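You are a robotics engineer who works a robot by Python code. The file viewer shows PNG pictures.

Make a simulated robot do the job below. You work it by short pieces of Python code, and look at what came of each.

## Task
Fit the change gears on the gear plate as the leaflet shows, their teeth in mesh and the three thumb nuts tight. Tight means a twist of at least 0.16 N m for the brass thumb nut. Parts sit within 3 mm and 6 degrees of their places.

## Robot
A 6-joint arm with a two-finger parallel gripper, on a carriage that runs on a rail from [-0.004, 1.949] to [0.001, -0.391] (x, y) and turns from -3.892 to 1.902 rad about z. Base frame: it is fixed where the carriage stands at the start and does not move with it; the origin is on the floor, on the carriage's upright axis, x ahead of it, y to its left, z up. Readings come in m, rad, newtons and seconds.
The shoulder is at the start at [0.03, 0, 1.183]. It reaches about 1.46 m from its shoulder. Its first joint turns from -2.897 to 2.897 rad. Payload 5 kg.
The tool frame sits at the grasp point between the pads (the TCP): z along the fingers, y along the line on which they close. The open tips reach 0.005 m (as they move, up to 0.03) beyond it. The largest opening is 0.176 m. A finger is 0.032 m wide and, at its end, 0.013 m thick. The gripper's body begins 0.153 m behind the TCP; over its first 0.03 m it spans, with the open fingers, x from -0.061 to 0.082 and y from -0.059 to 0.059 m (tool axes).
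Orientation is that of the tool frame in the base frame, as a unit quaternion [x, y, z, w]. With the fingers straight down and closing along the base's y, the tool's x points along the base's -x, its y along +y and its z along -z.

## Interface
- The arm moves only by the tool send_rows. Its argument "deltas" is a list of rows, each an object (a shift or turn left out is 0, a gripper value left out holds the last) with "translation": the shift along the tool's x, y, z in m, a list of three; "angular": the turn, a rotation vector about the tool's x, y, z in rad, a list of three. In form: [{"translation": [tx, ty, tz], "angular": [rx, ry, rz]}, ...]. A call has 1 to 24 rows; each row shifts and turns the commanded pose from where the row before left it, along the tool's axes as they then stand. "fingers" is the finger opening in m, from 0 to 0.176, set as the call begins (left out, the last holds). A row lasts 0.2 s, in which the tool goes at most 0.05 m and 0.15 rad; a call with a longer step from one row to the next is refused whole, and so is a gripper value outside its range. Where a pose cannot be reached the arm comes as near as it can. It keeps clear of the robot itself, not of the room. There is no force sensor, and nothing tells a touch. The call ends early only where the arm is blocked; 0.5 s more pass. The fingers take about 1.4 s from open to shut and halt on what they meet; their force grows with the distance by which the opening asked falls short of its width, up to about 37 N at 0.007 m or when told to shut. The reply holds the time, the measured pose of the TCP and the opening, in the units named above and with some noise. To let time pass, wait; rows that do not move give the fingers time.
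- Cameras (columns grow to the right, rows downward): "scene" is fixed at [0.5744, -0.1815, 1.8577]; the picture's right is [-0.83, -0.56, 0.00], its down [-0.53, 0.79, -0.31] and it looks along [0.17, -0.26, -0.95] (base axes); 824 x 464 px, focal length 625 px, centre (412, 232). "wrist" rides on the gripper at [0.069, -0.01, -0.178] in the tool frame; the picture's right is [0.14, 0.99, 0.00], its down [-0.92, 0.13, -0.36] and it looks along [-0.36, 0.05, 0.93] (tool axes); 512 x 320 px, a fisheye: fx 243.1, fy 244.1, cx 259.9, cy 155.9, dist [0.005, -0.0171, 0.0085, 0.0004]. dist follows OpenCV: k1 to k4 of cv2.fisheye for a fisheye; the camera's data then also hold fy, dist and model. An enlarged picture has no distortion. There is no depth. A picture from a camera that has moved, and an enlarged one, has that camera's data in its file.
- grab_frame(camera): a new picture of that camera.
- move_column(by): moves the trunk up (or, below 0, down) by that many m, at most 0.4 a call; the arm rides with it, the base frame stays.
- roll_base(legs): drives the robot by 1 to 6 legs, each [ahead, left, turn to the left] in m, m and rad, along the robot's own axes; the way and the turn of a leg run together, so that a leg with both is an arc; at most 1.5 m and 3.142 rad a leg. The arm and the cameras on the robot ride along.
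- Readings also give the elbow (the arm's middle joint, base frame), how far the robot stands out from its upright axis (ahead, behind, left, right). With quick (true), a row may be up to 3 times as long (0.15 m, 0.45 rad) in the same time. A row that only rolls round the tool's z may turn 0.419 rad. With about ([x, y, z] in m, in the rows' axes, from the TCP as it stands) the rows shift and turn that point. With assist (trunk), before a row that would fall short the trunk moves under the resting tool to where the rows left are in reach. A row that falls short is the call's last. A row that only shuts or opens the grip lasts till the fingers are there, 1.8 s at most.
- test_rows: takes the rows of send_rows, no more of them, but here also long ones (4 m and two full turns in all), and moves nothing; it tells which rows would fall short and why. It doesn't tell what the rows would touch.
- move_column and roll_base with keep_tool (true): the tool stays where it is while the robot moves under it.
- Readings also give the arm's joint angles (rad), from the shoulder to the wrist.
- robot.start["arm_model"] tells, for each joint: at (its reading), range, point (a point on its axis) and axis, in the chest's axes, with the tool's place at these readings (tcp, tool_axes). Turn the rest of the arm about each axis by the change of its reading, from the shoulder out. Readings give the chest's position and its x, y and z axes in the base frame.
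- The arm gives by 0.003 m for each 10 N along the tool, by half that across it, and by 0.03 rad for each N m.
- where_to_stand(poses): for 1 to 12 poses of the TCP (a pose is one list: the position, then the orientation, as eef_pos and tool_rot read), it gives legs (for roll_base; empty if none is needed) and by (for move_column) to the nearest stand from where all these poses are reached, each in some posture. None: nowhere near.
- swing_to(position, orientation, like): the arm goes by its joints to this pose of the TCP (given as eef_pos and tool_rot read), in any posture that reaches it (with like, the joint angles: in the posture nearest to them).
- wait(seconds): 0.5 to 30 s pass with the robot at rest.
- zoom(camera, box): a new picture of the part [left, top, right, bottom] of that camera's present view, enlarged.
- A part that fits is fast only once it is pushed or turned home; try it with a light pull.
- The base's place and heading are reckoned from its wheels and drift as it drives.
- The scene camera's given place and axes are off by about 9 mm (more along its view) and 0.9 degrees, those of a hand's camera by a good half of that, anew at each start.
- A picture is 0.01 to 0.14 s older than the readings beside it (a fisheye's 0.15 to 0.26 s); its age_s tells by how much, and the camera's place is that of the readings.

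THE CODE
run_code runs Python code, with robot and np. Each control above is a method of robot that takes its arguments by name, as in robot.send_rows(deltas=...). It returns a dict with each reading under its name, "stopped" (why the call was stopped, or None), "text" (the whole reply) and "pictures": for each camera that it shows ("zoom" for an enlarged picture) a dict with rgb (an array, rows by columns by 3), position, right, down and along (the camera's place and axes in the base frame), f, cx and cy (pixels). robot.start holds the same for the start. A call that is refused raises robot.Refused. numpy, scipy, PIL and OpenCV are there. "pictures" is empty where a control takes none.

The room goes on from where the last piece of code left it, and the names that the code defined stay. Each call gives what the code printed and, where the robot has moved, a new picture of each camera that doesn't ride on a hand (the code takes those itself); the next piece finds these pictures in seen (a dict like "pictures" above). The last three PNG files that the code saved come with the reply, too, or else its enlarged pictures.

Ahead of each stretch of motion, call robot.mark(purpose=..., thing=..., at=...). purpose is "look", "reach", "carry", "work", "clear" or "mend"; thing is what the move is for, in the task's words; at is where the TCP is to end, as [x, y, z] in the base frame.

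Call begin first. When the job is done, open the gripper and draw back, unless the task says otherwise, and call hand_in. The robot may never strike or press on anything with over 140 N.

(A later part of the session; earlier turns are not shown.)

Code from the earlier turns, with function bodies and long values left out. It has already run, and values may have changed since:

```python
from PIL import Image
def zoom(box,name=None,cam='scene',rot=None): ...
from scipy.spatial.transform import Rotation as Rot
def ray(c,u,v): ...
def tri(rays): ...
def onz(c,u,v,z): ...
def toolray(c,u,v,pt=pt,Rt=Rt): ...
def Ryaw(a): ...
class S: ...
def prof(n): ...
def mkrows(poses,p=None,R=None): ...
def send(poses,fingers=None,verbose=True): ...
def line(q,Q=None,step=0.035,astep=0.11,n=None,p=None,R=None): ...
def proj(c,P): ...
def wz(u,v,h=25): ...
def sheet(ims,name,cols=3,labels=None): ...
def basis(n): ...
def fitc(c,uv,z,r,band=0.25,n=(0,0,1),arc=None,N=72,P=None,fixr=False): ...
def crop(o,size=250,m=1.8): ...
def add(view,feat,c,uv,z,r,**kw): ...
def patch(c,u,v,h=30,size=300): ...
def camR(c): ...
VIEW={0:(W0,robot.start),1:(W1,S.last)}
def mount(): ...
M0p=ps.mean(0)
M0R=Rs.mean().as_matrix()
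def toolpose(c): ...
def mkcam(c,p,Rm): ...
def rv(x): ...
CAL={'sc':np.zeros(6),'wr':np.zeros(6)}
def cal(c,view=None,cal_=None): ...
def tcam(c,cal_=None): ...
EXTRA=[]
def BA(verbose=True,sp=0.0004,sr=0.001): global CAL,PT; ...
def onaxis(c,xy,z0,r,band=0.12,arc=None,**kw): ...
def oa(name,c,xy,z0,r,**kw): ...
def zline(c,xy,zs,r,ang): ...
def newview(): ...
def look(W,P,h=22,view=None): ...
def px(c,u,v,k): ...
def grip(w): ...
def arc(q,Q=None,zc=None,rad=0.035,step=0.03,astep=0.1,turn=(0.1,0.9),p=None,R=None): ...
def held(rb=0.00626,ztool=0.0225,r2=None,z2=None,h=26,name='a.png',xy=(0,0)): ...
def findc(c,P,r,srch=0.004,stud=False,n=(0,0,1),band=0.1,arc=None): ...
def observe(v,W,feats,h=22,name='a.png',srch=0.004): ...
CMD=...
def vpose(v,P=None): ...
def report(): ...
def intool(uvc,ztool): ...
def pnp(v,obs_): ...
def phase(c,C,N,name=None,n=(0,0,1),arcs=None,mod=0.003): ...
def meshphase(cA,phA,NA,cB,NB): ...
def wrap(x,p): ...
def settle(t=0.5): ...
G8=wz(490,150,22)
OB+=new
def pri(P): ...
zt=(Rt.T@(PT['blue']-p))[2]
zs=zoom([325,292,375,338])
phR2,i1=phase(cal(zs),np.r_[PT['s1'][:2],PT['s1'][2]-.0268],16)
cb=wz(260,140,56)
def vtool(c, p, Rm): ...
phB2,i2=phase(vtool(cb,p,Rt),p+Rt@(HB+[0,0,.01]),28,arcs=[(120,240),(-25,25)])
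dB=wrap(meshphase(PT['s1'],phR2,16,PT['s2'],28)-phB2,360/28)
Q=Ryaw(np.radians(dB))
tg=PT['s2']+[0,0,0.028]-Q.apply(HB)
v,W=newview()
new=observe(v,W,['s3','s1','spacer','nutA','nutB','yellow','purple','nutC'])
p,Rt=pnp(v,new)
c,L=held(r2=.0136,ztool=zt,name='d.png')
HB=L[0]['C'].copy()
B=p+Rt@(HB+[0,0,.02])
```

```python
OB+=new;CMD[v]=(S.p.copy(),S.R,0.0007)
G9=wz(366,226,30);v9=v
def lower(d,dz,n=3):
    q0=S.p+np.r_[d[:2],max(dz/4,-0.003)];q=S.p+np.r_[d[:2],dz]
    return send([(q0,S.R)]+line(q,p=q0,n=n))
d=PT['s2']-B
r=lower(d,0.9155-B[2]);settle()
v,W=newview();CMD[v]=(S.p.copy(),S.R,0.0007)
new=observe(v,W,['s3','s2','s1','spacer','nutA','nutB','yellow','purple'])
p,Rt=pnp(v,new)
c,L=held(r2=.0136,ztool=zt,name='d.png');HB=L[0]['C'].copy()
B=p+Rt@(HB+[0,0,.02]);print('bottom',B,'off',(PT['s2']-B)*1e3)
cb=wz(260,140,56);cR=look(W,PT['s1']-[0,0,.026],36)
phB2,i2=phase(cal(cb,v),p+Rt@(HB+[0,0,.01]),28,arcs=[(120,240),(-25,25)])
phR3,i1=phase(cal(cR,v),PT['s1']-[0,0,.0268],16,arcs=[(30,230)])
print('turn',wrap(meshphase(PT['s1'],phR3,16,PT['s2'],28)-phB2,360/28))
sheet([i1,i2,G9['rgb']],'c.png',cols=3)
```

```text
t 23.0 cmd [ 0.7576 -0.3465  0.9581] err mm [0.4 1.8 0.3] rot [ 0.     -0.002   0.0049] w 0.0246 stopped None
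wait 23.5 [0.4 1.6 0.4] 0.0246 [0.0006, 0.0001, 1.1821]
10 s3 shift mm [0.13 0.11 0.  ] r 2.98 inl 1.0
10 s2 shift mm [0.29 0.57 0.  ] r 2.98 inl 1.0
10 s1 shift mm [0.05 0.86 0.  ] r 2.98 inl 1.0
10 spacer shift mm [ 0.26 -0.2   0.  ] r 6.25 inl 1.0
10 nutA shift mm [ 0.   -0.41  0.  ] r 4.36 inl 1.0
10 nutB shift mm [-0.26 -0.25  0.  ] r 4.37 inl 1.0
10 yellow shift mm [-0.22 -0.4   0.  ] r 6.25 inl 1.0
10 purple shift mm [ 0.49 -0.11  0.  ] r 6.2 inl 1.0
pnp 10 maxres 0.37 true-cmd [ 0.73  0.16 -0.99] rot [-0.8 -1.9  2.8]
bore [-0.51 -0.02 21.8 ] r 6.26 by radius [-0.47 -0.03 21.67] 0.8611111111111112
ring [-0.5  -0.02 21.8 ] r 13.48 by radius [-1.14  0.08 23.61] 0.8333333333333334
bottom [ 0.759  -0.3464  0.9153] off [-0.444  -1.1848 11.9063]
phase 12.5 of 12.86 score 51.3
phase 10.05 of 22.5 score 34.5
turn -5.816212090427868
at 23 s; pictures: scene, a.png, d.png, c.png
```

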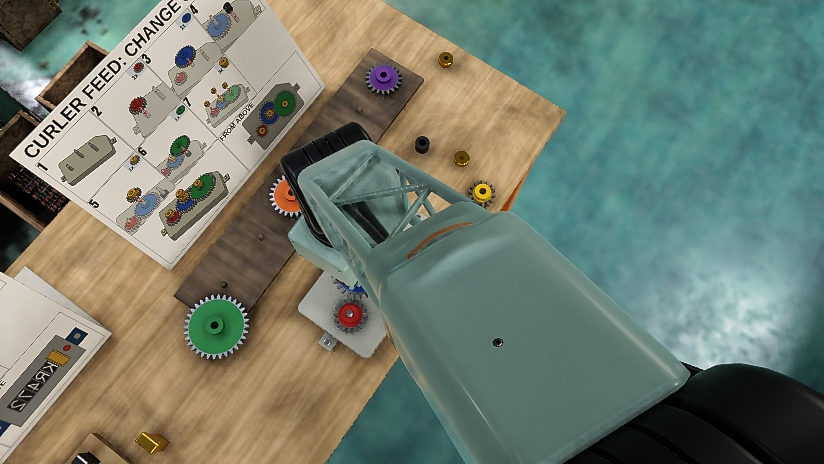

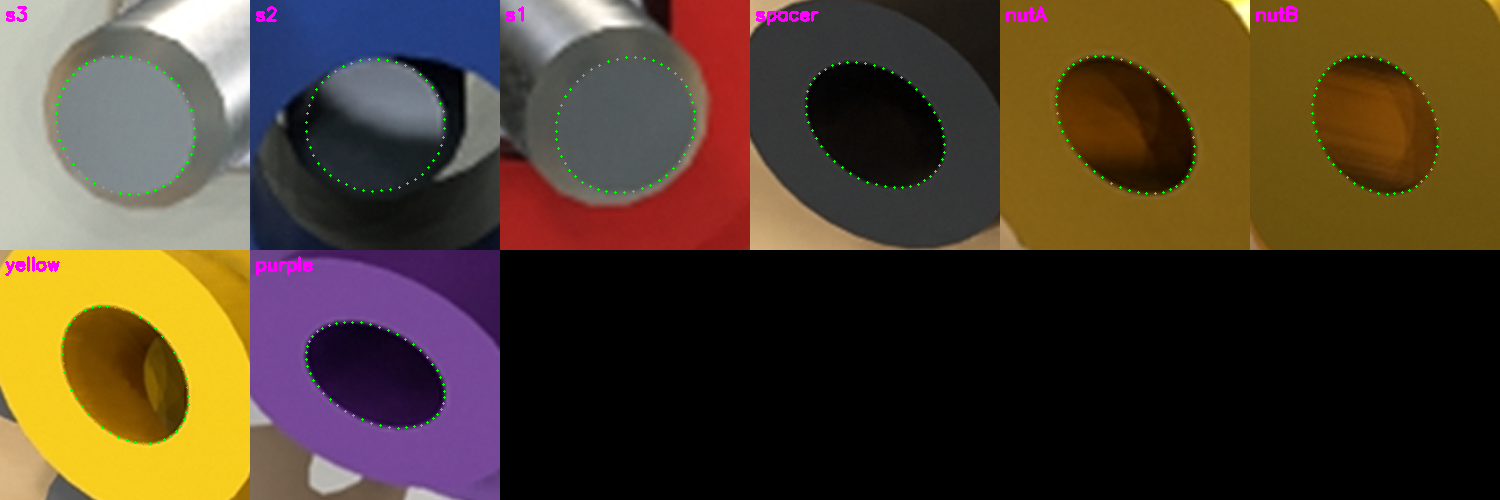

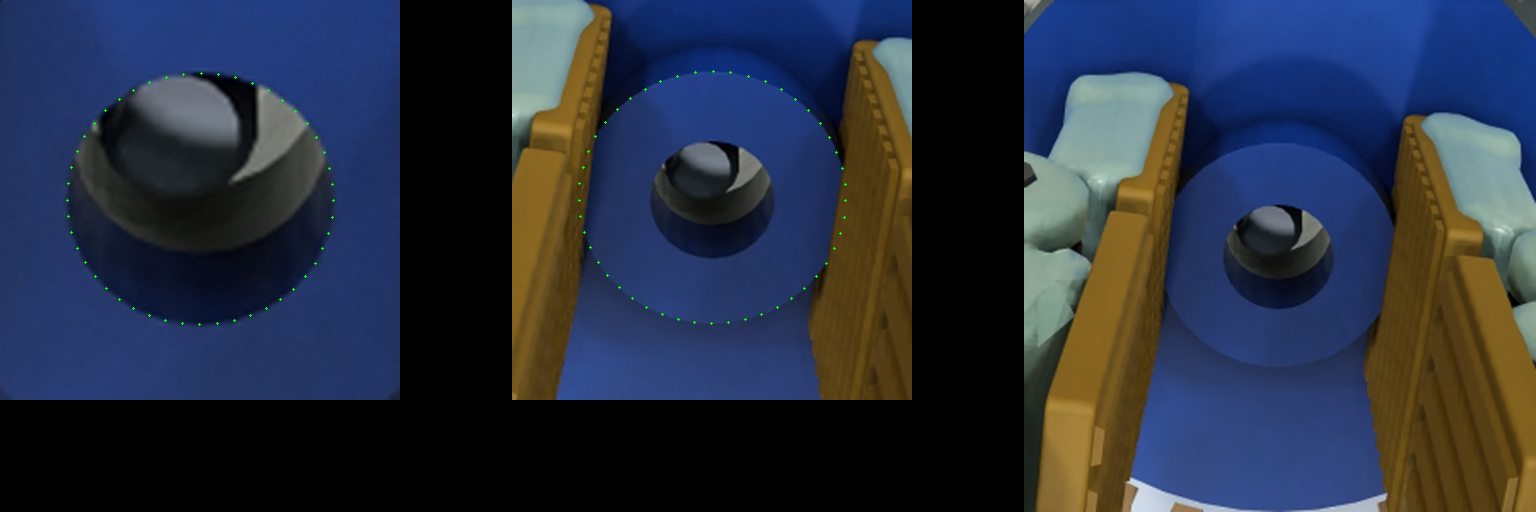

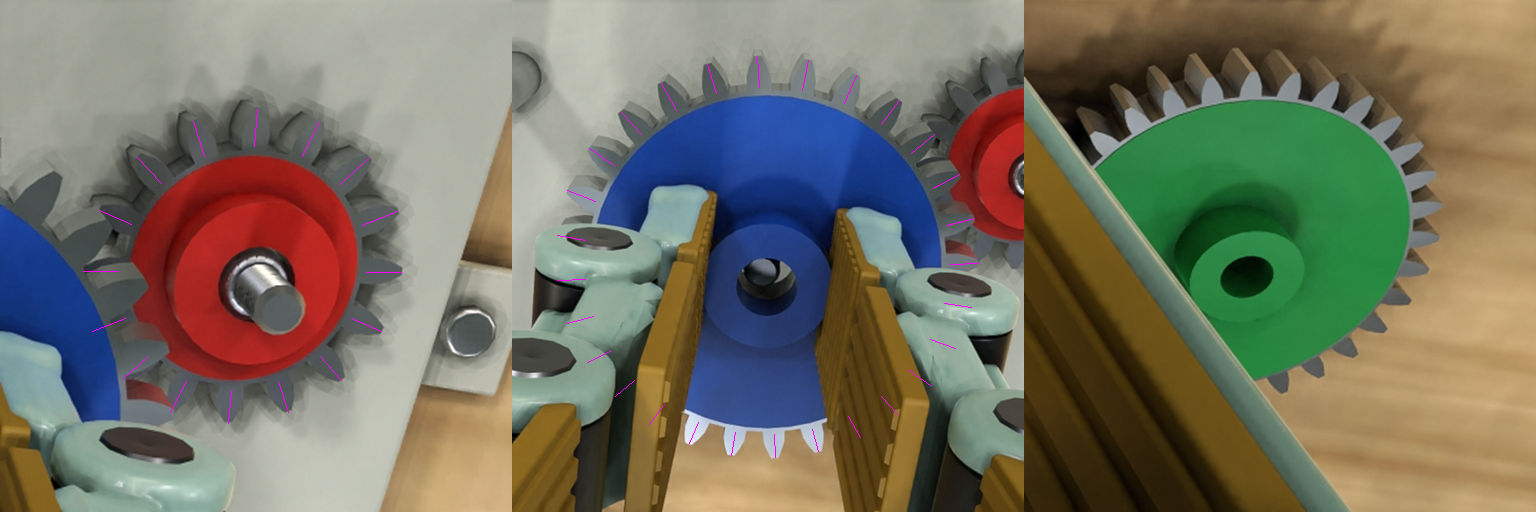

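```python
OB+=new
turn=wrap(meshphase(PT['s1'],phR3,16,PT['s2'],28)-phB2,360/28)
Q=Rot.from_euler('z',np.radians(turn-0.3))*S.R
d=(PT['s2']-B)*0.6
q0=S.p+np.r_[d[:2],-0.001]+S.R.apply(HB)-Q.apply(HB);q=q0+[0,0,0.884-B[2]+0.001]
Qm=S.R*Rot.from_rotvec((S.R.inv()*Q).as_rotvec()*0.5)
path=[(q0,Qm),(q0+[0,0,-0.002],Q),(q0+[0,0,-0.0045],Q),(q0+[0,0,-0.008],Q),(q0+[0,0,-0.015],Q),(q0+[0,0,-0.023],Q),(q+[0,0,0.002],Q),(q,Q)]
r=send(path);settle()
v,W=newview();CMD[v]=(S.p.copy(),S.R,0.001)
new=observe(v,W,['s3','s2','s1','spacer','nutA','nutB','yellow'])
p,Rt=pnp(v,new)
c,L=held(r2=.0136,ztool=zt,name='d.png');HB=L[0]['C'].copy()
B=p+Rt@(HB+[0,0,.02]);print('bottom',B,'off',(PT['s2']-B)*1e3)
cb=wz(260,140,56);cR=look(W,PT['s1']-[0,0,.026],40)
phB2,i2=phase(cal(cb,v),np.r_[PT['s2'][:2],B[2]+.01],28,arcs=[(120,240),(-25,25)])
phR3,i1=phase(cal(cR,v),PT['s1']-[0,0,.0268],16,arcs=[(30,230)])
print('turn',wrap(meshphase(PT['s1'],phR3,16,PT['s2'],28)-phB2,360/28))
sheet([i1,i2],'c.png',cols=2)
```

```text
t 25.4 cmd [ 0.7574 -0.3472  0.9268] err mm [-0.4  0.3  0. ] rot [-0.0021 -0.0019  0.0016] w 0.0246 stopped None
wait 25.9 [-0.2  0.1 -0.1] 0.0246 [0.0006, -0.0, 1.1821]
11 s3 shift mm [ 0.66 -0.66  0.  ] r 2.98 inl 1.0
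11 s2 shift mm [ 0.81 -0.18  0.  ] r 2.98 inl 1.0
11 s1 shift mm [0.62 0.15 0.  ] r 2.98 inl 1.0
11 spacer shift mm [ 0.73 -1.08  0.  ] r 6.24 inl 1.0
11 nutA shift mm [ 0.44 -1.3   0.  ] r 4.35 inl 1.0
11 nutB shift mm [ 0.23 -0.97  0.  ] r 4.38 inl 1.0
11 yellow shift mm [ 0.2  -1.22  0.  ] r 6.26 inl 1.0
pnp 11 maxres 0.39 true-cmd [ 0.51 -0.53 -1.43] rot [-0.  -0.4  2.1]
bore [ 0.25 -0.36 21.8 ] r 5.48 by radius [-9.78  1.03 50.76] 0.3888888888888889
ring [ 0.76 -0.1  21.8 ] r 12.49 by radius [-5.52  0.8  40.08] 0.5416666666666666
bottom [ 0.7576 -0.3481  0.8836] off [ 0.8822  0.474  43.6666]
phase 6.2 of 12.86 score 38.4
phase 10.15 of 22.5 score 35.7
turn 0.42664505242926776
at 26 s; pictures: scene, a.png, d.png, c.png
```

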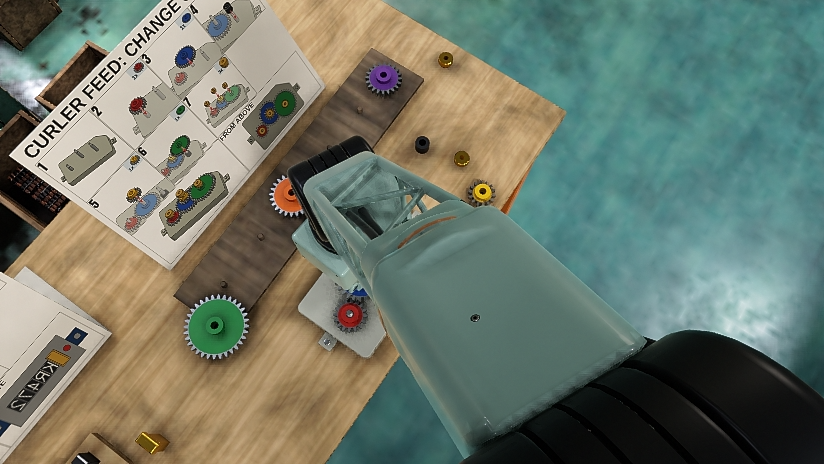

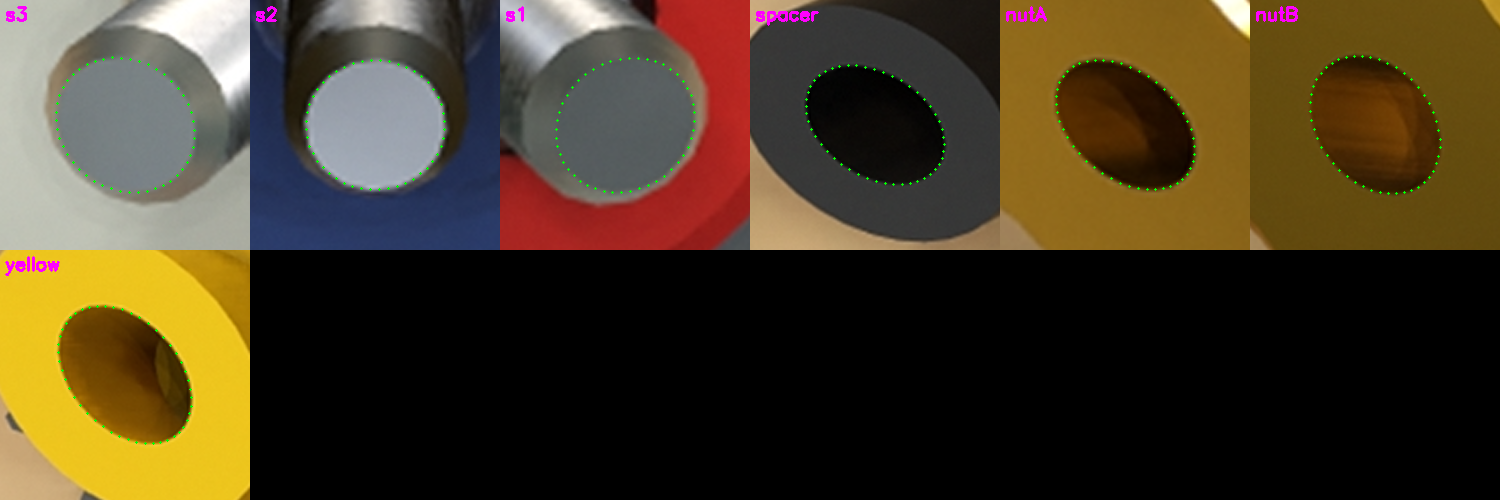

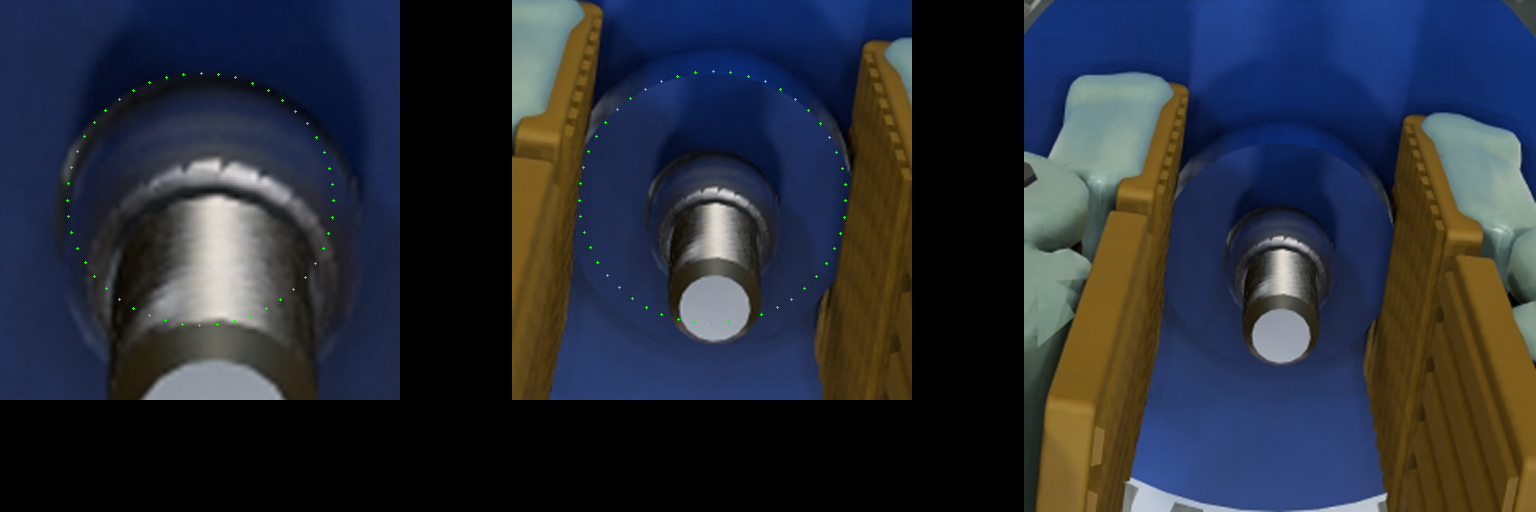

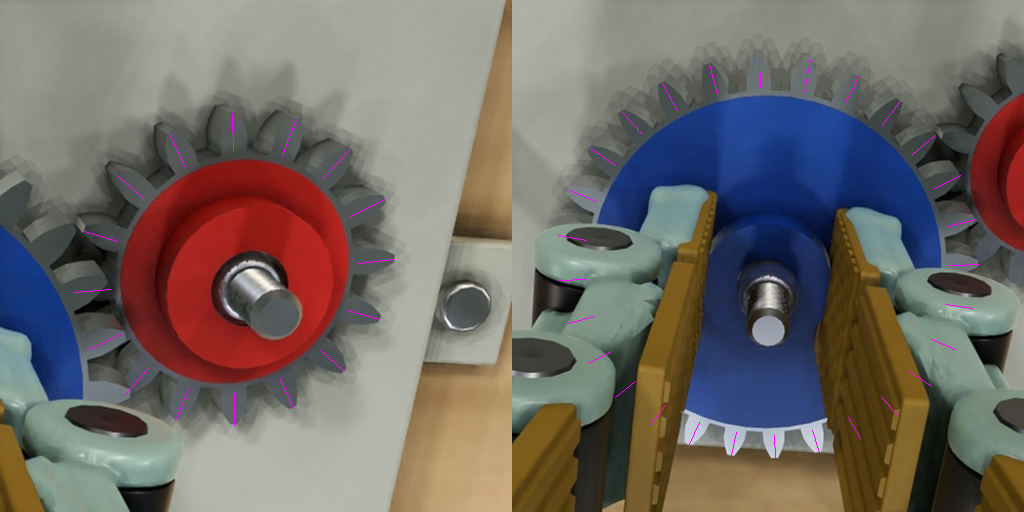

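```python
OB+=new
Q=Rot.from_euler('z',np.radians(0.45))*S.R
q=S.p+[0,0,-0.0133]
r=send([(S.p+[0,0,-.0015],Q)]+line(q,Q,p=S.p+[0,0,-.0015],R=Q,n=4));settle()
v,W=newview();CMD[v]=(S.p.copy(),S.R,0.001)
new=observe(v,W,['s3','s2','s1','spacer','nutA','nutB','yellow'])
p,Rt=pnp(v,new)
cb=wz(260,140,56)
o=fitc(tcam(cb),None,None,.0375,P=[-.0005,0,zt+.01],band=.05,arc=[(-60,60),(165,195)]);print(o['C'],o['r'],o['inl'])
o=onaxis(cal(cb,v),PT['s2'],0.881,.0375,band=.05,arc=[(120,240),(-15,15)]);print('blue disc z',o['z'],o['rr'],o['miss'])
print('bottom',p+Rt@[-.0005,0,zt+.02])
cR=look(W,(PT['s1']*.64+PT['s2']*.36)*[1,1,0]+[0,0,.88],30)
sheet([cb,cR],'c.png',cols=2)
```

```text
t 27.4 cmd [ 0.7574 -0.3472  0.9135] err mm [-0.5 -0.8 -0.2] rot [0.     0.     0.0018] w 0.0246 stopped None
wait 27.9 [-0.5 -0.8 -0.3] 0.0246 [0.0006, -0.0, 1.1821]
12 s3 shift mm [ 1.34 -0.55  0.  ] r 2.98 inl 1.0
12 s2 shift mm [ 1.37 -0.37  0.  ] r 2.98 inl 1.0
12 s1 shift mm [ 1.36 -0.29  0.  ] r 2.98 inl 1.0
12 spacer shift mm [ 1.02 -0.26  0.  ] r 6.22 inl 1.0
12 nutA shift mm [ 1.01 -0.44  0.  ] r 4.33 inl 1.0
12 nutB shift mm [ 1.02 -0.57  0.  ] r 4.37 inl 1.0
12 yellow shift mm [ 1.05 -0.55  0.  ] r 6.25 inl 1.0
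pnp 12 maxres 0.56 true-cmd [ 0.86 -0.29 -1.21] rot [-0.9 -0.7  2.8]
[-0.0005 -0.0001  0.0318] 0.037270853780854984 1.0
blue disc z 0.8812296213450298 0.03714810551664968 9.160857411490185e-05
bottom [ 0.7588 -0.3475  0.8705]
at 28 s; pictures: scene, a.png, c.png
```

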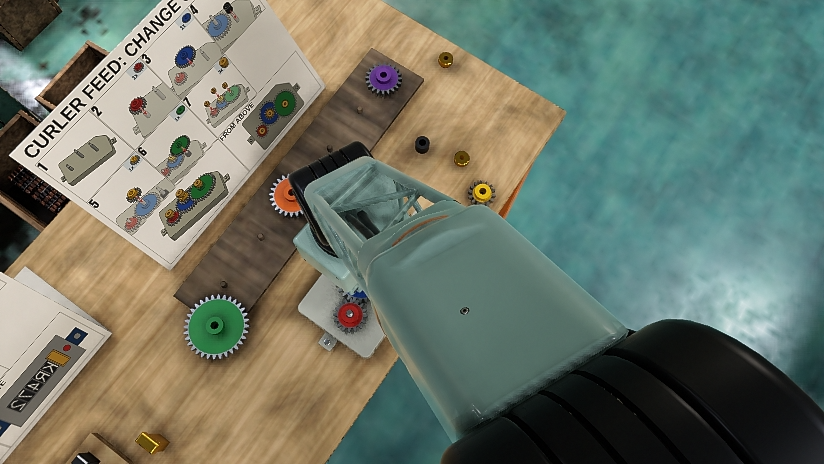

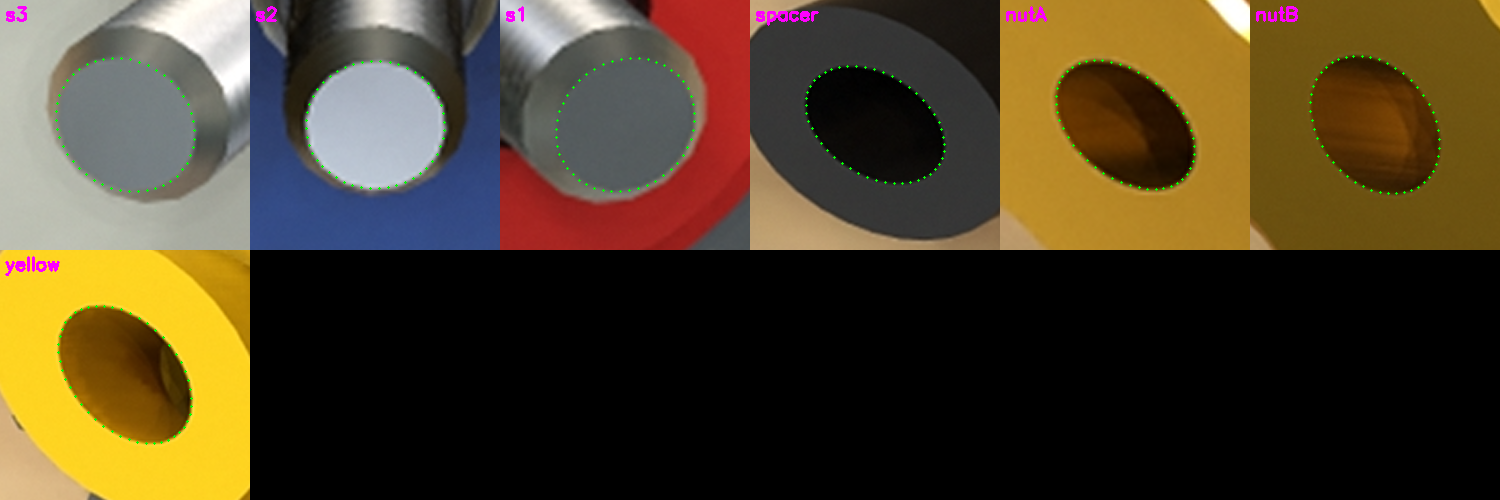

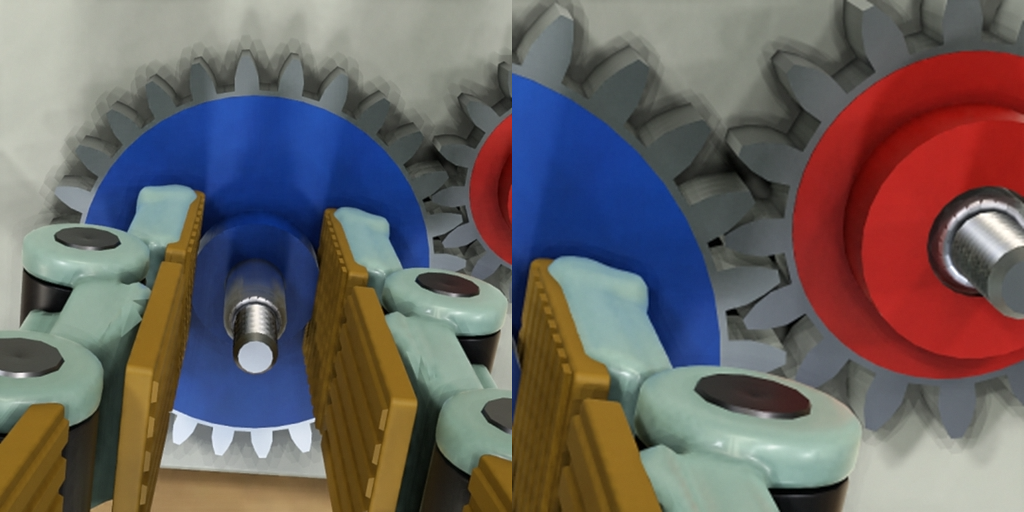

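```python
OB+=new
robot.mark(purpose='clear',thing='blue gear',at=[float(S.p[0]),float(S.p[1]),0.97])
grip(0.04)
tg=PT['spacer']+[-0.0003,0,0.0225]
robot.mark(purpose='reach',thing='black spacer',at=list(map(float,tg)))
r=send(arc(tg,zc=0.985,rad=0.03,step=0.035));settle()
v,W=newview();CMD[v]=(S.p.copy(),S.R,0.0007)
Image.fromarray(W['rgb']).resize((1024,640),Image.BICUBIC).save('b.png')
new=observe(v,W,['spacer','s3','s2','s1','nutA','nutC','purple','orange'])
p,Rt=pnp(v,new);print('in tool',Rt.T@(PT['spacer']-p)*1e3)
```

```text
grip 28.4 0.0394 [-0.9  0.9  1. ] None
t 32.3 cmd [ 0.8146 -0.6004  0.8888] err mm [-0.5 -0.8  1.5] rot [0.     0.     0.0018] w 0.0394 stopped None
wait 32.8 [-0.6 -0.7  1.5] 0.0394 [0.0005, 0.0001, 1.1821]
13 spacer shift mm [ 0.84 -0.22  0.  ] r 6.25 inl 1.0
13 s3 shift mm [ 0.79 -0.09  0.  ] r 2.98 inl 1.0
s2 out of view
s1 out of view
13 nutA shift mm [ 0.8  -0.25  0.  ] r 4.36 inl 1.0
13 nutC shift mm [ 0.8  -0.31  0.  ] r 4.35 inl 1.0
13 purple shift mm [ 0.81 -0.22  0.  ] r 6.21 inl 1.0
13 orange shift mm [ 0.74 -0.26  0.  ] r 6.22 inl 1.0
pnp 13 maxres 0.29 true-cmd [ 0.69 -0.65 -0.58] rot [-0.3 -0.5  2.6]
in tool [ 0.4415  0.6349 21.9182]
at 33 s; pictures: scene, b.png, a.png
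```

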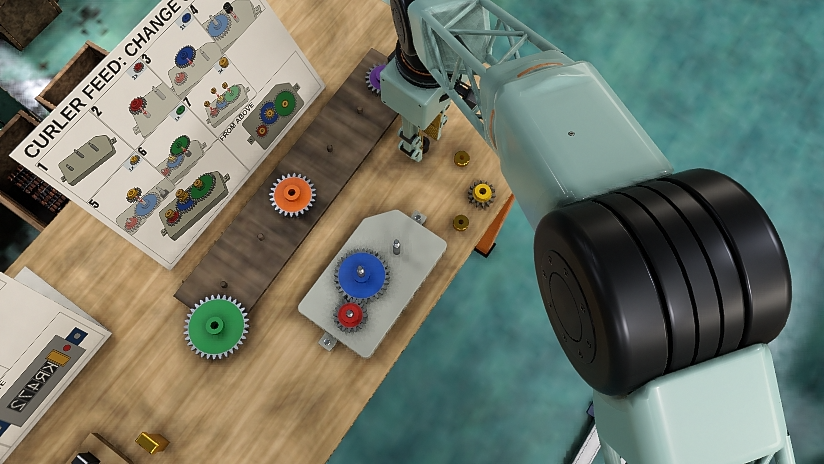

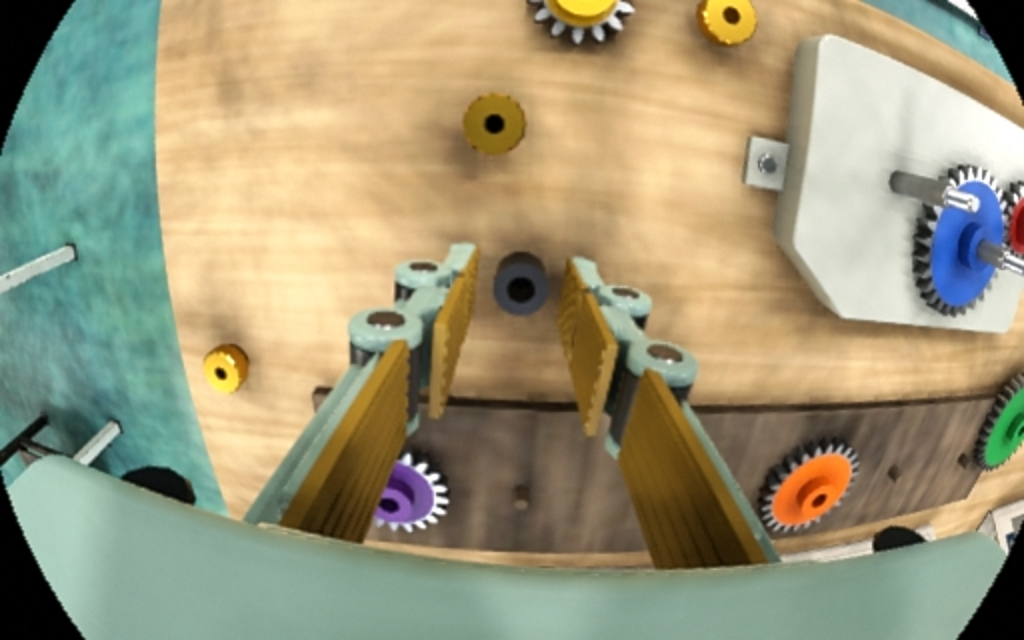

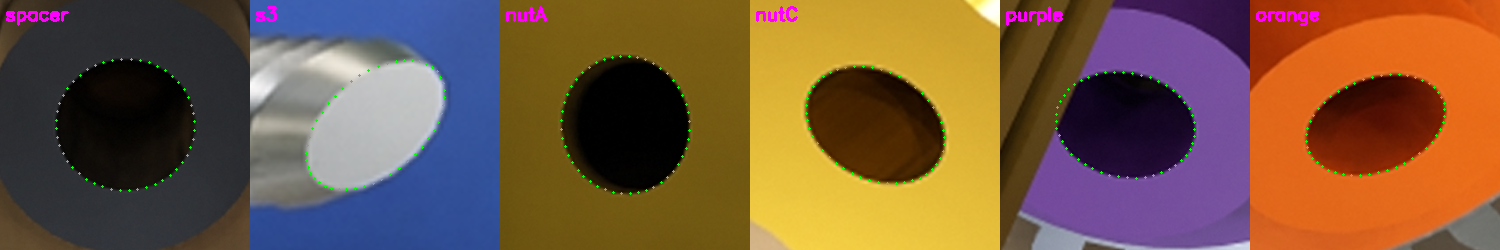

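```python
OB+=new
zt=(Rt.T@(PT['spacer']-p))[2];OFF=np.array([.00065,-.0004,-.0009])
grip(0.016)
c,L=held(r2=.01245,ztool=zt,name='d.png');HB=L[0]['C'].copy()
assert abs(HB[0])<0.002 and abs(HB[1])<0.001
tg=np.r_[PT['s3'][:2],0.9155+.02]-S.R.apply(HB)-OFF
robot.mark(purpose='carry',thing='black spacer',at=[float(tg[0]),float(tg[1]),0.913])
path=arc(tg+[0,0,.018],zc=0.992,rad=0.018,step=0.035)[:-1]
path+=[(tg+[0,0,.016],S.R),(tg+[0,0,.009],S.R),(tg+[0,0,.003],S.R),(tg,S.R)]
for q,_ in path:print(q)
```

```text
grip 33.5 0.0244 [-0.2 -1.2  0.2] None
bore [ 0.08 -0.01 21.92] r 6.29 by radius [ 0.37 -0.05 21.08] 1.0
ring [ 0.09 -0.02 21.92] r 12.53 by radius [ 0.52 -0.08 20.68] 0.8055555555555556
[ 0.8146 -0.6004  0.8933]
[ 0.8146 -0.6004  0.906 ]
[ 0.8146 -0.6004  0.9253]
[ 0.8146 -0.6004  0.9501]
[ 0.8145 -0.6     0.9789]
[ 0.805  -0.5771  0.992 ]
[ 0.7923 -0.5467  0.992 ]
[ 0.7797 -0.5164  0.992 ]
[ 0.7676 -0.4873  0.992 ]
[ 0.7565 -0.4607  0.992 ]
[ 0.747  -0.4378  0.992 ]
[ 0.7397 -0.4201  0.9905]
[ 0.7369 -0.4135  0.9808]
[ 0.7368 -0.4131  0.9743]
[ 0.7368 -0.4131  0.9673]
[ 0.7368 -0.4131  0.9613]
[ 0.7368 -0.4131  0.9583]
at 34 s; pictures: scene, d.png
```

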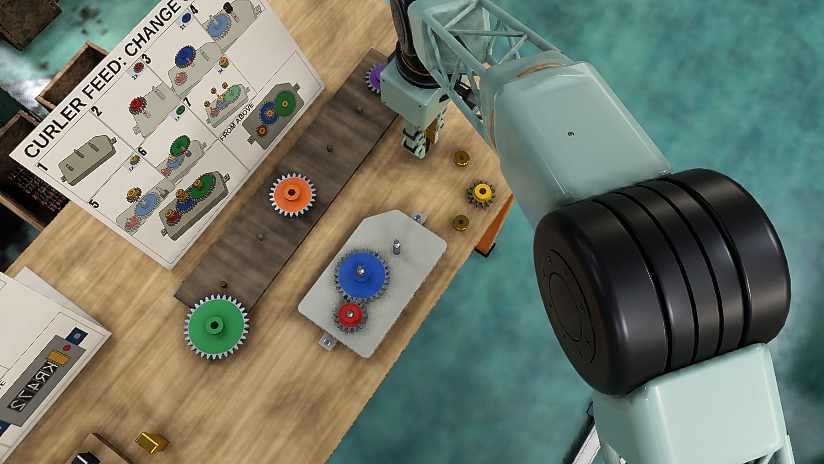

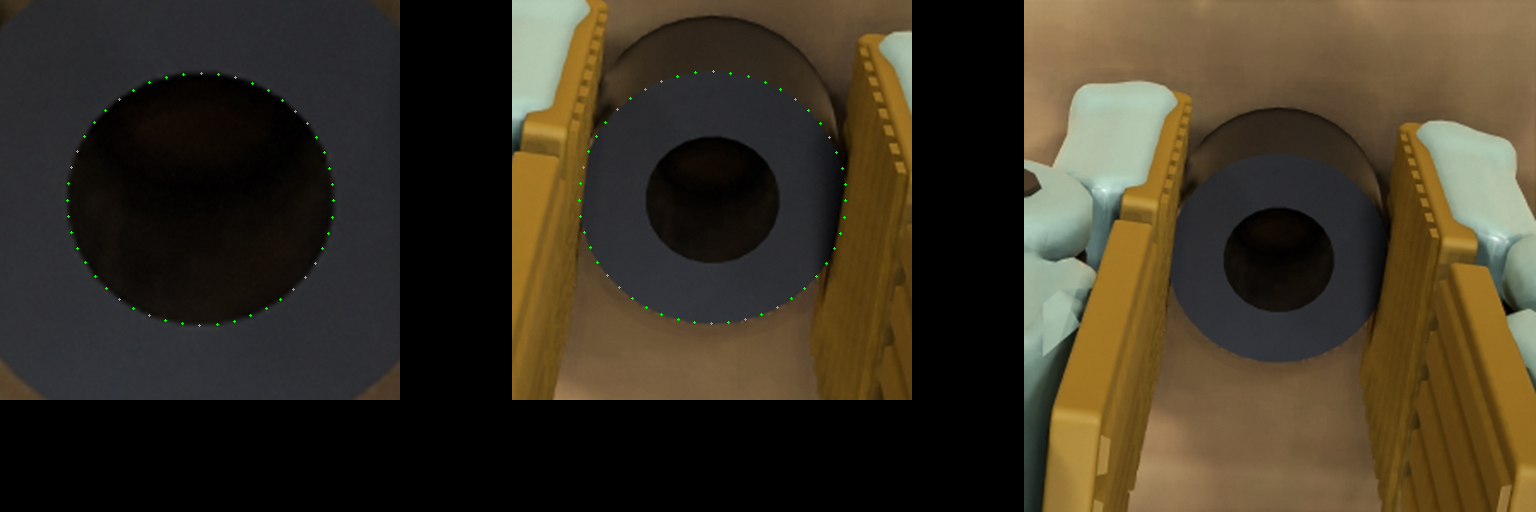

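```python
path=path[:13]+[(tg+[0,0,.018],S.R),(tg+[0,0,.014],S.R),(tg+[0,0,.008],S.R),(tg+[0,0,.003],S.R),(tg,S.R)]
r=send(path);settle()
v,W=newview();CMD[v]=(S.p+OFF,S.R,0.0007)
Image.fromarray(W['rgb']).resize((1024,640),Image.BICUBIC).save('b.png')
new=observe(v,W,['s3','s2','s1','nutA','nutB','yellow','nutC','purple'])
p,Rt=pnp(v,new)
c,L=held(r2=.01245,ztool=zt,name='d.png');HB=L[0]['C'].copy()
B=p+Rt@(HB+[0,0,.02]);print('bottom',B,'off',(PT['s3']-B)*1e3)
```

```text
t 37.5 cmd [ 0.7368 -0.4131  0.9583] err mm [-0.3  0.   0.7] rot [0.     0.     0.0018] w 0.024 stopped None
wait 38.0 [-0.3  0.   0.8] 0.024 [0.0005, 0.0001, 1.1821]
14 s3 shift mm [ 1.1  -1.29  0.  ] r 2.98 inl 1.0
14 s2 shift mm [ 1.24 -1.05  0.  ] r 2.98 inl 1.0
14 s1 shift mm [ 1.08 -1.07  0.  ] r 2.98 inl 1.0
14 nutA shift mm [ 0.99 -2.38  0.  ] r 4.38 inl 1.0
14 nutB shift mm [ 0.8  -1.76  0.  ] r 4.37 inl 1.0
14 yellow shift mm [ 0.75 -2.1   0.  ] r 6.27 inl 1.0
14 nutC shift mm [ 1.81 -3.51  0.  ] r 4.34 inl 1.0
14 purple shift mm [ 2.13 -2.75  0.  ] r 6.26 inl 1.0
pnp 14 maxres 0.43 true-cmd [ 0.28 -0.53 -1.07] rot [-0.7 -0.4  2.8]
bore [ 0.09 -0.02 21.92] r 6.3 by radius [ 0.52 -0.08 20.67] 0.7222222222222222
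ring [ 0.1  -0.   21.92] r 12.52 by radius [ 0.51 -0.06 20.75] 0.7916666666666666
bottom [ 0.737  -0.4137  0.9153] off [ 0.3555  0.1668 11.8899]
at 38 s; pictures: scene, b.png, a.png, d.png
```

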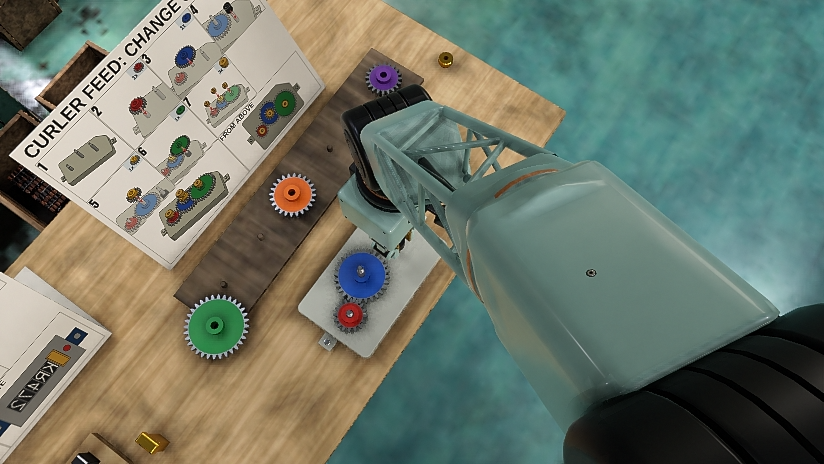

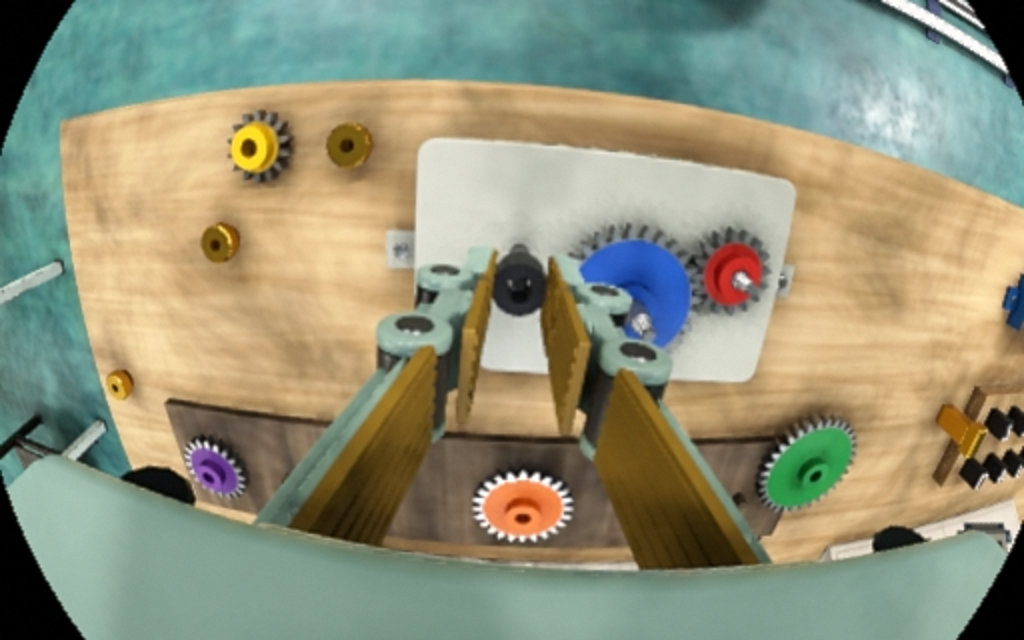

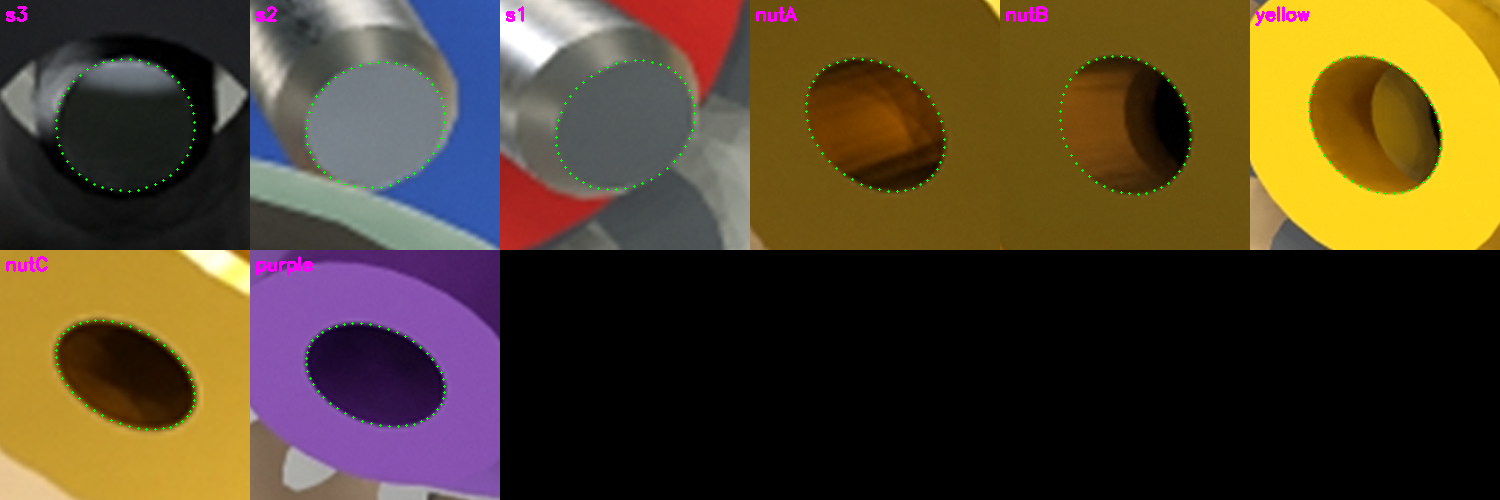

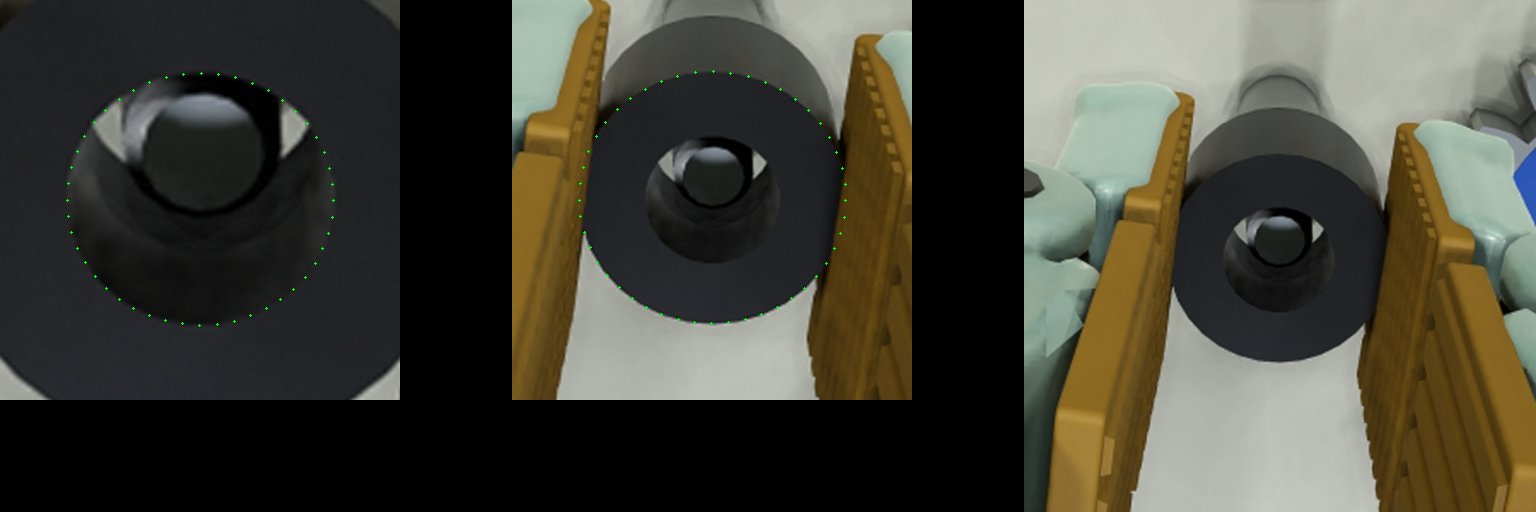

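```python
OB+=new
G14=wz(404,232,30);v14=v
def slide(d,dz,Q=None):
    Q=S.R if Q is None else Q
    q0=S.p+np.r_[d[:2],0];zs=[-.001,-.003,-.0055,-.009]
    rem=dz-zs[-1];n=int(max(2,np.ceil(-rem/0.008)))
    t=np.arange(1,n+1)/n;zs+=list(zs[-1]+rem*(0.45*t+0.55*t*t*(3-2*t)))
    return send([(q0+[0,0,z],Q) for z in zs])
r=slide((PT['s3']-B)*.7,0.8704-B[2]);settle()
v,W=newview();CMD[v]=(S.p+OFF,S.R,0.001)
new=observe(v,W,['s3','s1','nutA','nutB','yellow','nutC'])
p,Rt=pnp(v,new)
c=wz(260,142,30)
o=onaxis(cal(c,v),PT['s3'],0.8904,.0125,band=.08,arc=[(120,240),(-50,50)]);print('spacer top z',o['z'],o['rr'],o['miss'],'bottom',p+Rt@(HB+[0,0,.02]))
sheet([c,crop(o,500),G14],'c.png')
```

```text
t 40.2 cmd [ 0.737  -0.413   0.9134] err mm [-0.8  1.   0.7] rot [-0.0021 -0.0019  0.0018] w 0.024 stopped None
wait 40.7 [-0.8  1.   0.3] 0.024 [0.0005, 0.0001, 1.1821]
15 s3 shift mm [ 0.2  -1.23  0.  ] r 2.98 inl 1.0
15 s1 shift mm [ 0.19 -0.93  0.  ] r 2.98 inl 1.0
15 nutA shift mm [ 0.21 -1.31  0.  ] r 4.37 inl 1.0
15 nutB shift mm [ 0.11 -1.32  0.  ] r 4.37 inl 1.0
15 yellow shift mm [ 0.18 -1.3   0.  ] r 6.26 inl 1.0
15 nutC shift mm [ 0.04 -1.11  0.  ] r 4.29 inl 1.0
pnp 15 maxres 0.38 true-cmd [ 0.57 -0.2  -1.12] rot [-0.8  0.   3. ]
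spacer top z 0.8908620477984128 0.012492282628921962 0.00027673390546051276 bottom [ 0.7375 -0.4132  0.8703]
at 41 s; pictures: scene, a.png, c.png
```

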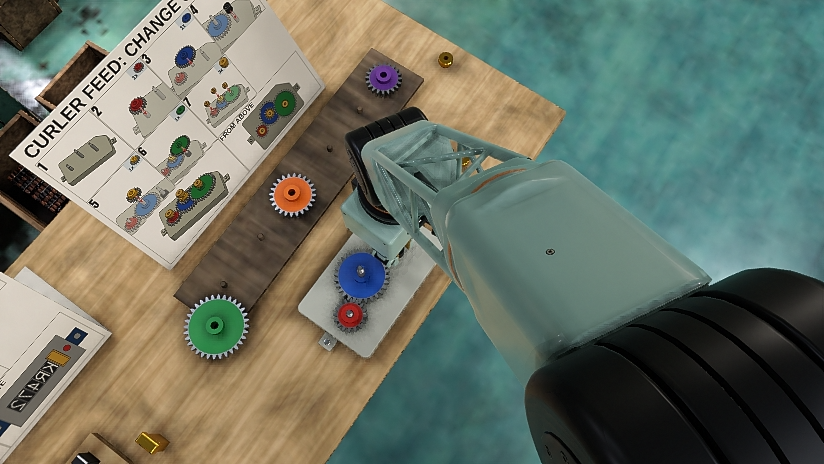

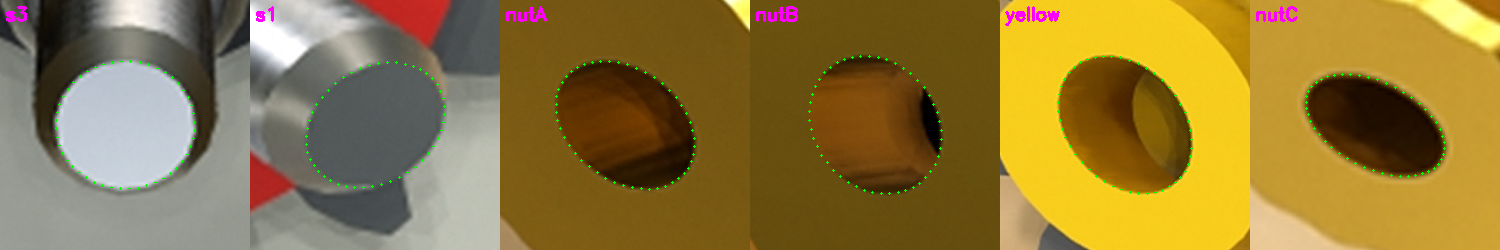

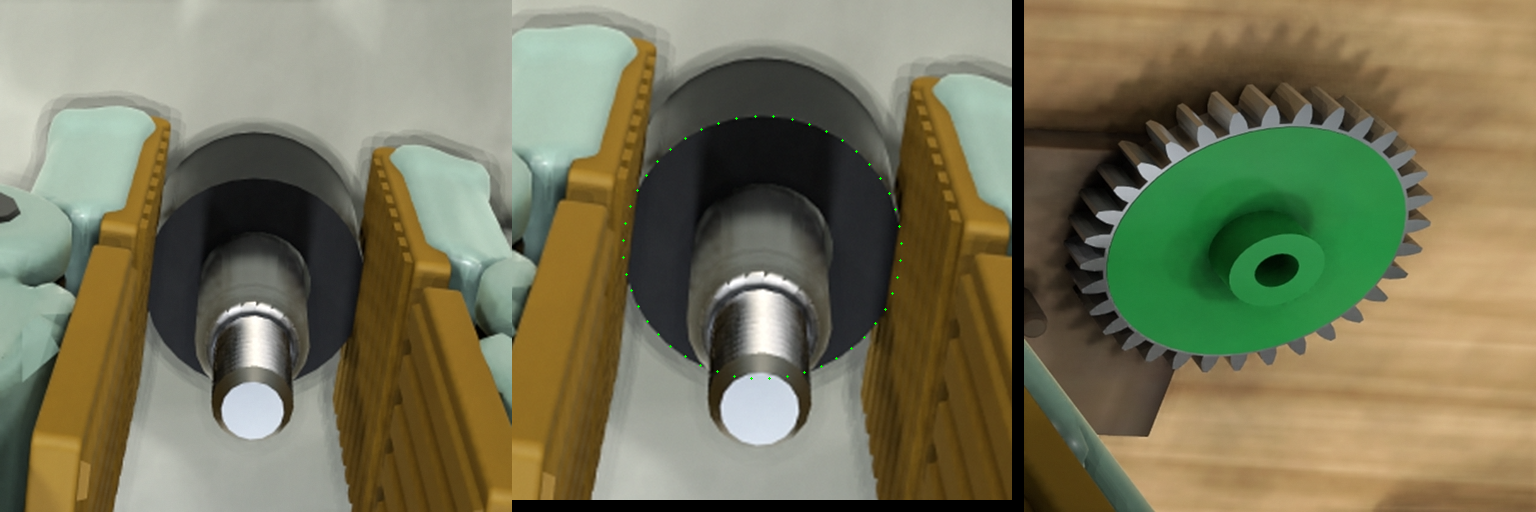

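```python
OB+=new;OFF=np.array([.0005,-.0004,-.001])
robot.mark(purpose='clear',thing='black spacer',at=[float(S.p[0]),float(S.p[1]),0.97])
grip(0.04)
tg=PT['yellow']+[0,0,0.022]-OFF
robot.mark(purpose='reach',thing='yellow gear',at=list(map(float,tg)))
r=send(arc(tg,zc=0.985,rad=0.03,step=0.035));settle()
v,W=newview();CMD[v]=(S.p+OFF,S.R,0.0007)
Image.fromarray(W['rgb']).resize((1024,640),Image.BICUBIC).save('b.png')
new=observe(v,W,['yellow','s3','s2','s1','nutA','nutB','nutC'])
p,Rt=pnp(v,new);print('in tool',Rt.T@(PT['yellow']-p)*1e3)
```

```text
grip 41.4 0.0397 [-0.8  1.   0.4] None
t 44.7 cmd [ 0.6797 -0.5845  0.8895] err mm [-1.6  0.1 -0.4] rot [0.     0.     0.0018] w 0.0397 stopped None
wait 45.2 [-1.6  0.1 -0.5] 0.0397 [0.0005, 0.0001, 1.1821]
16 yellow shift mm [-0.28 -0.06  0.  ] r 6.24 inl 1.0
16 s3 shift mm [-0.18 -0.54  0.  ] r 2.98 inl 1.0
16 s2 shift mm [-0.11 -0.66  0.  ] r 2.98 inl 1.0
16 s1 shift mm [ 0.08 -0.56  0.  ] r 2.98 inl 1.0
16 nutA shift mm [-0.48  0.07  0.  ] r 4.23 inl 0.96
16 nutB shift mm [-0.23 -0.09  0.  ] r 4.37 inl 1.0
16 nutC shift mm [-3.77  3.33  0.  ] r 4.48 inl 1.0
pnp 16 maxres 2.88 true-cmd [-0.   -0.56 -0.72] rot [-4.1 -8.1 -0.3]
in tool [-0.3079  0.2746 22.2851]
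at 45 s; pictures: scene, b.png, a.png
```

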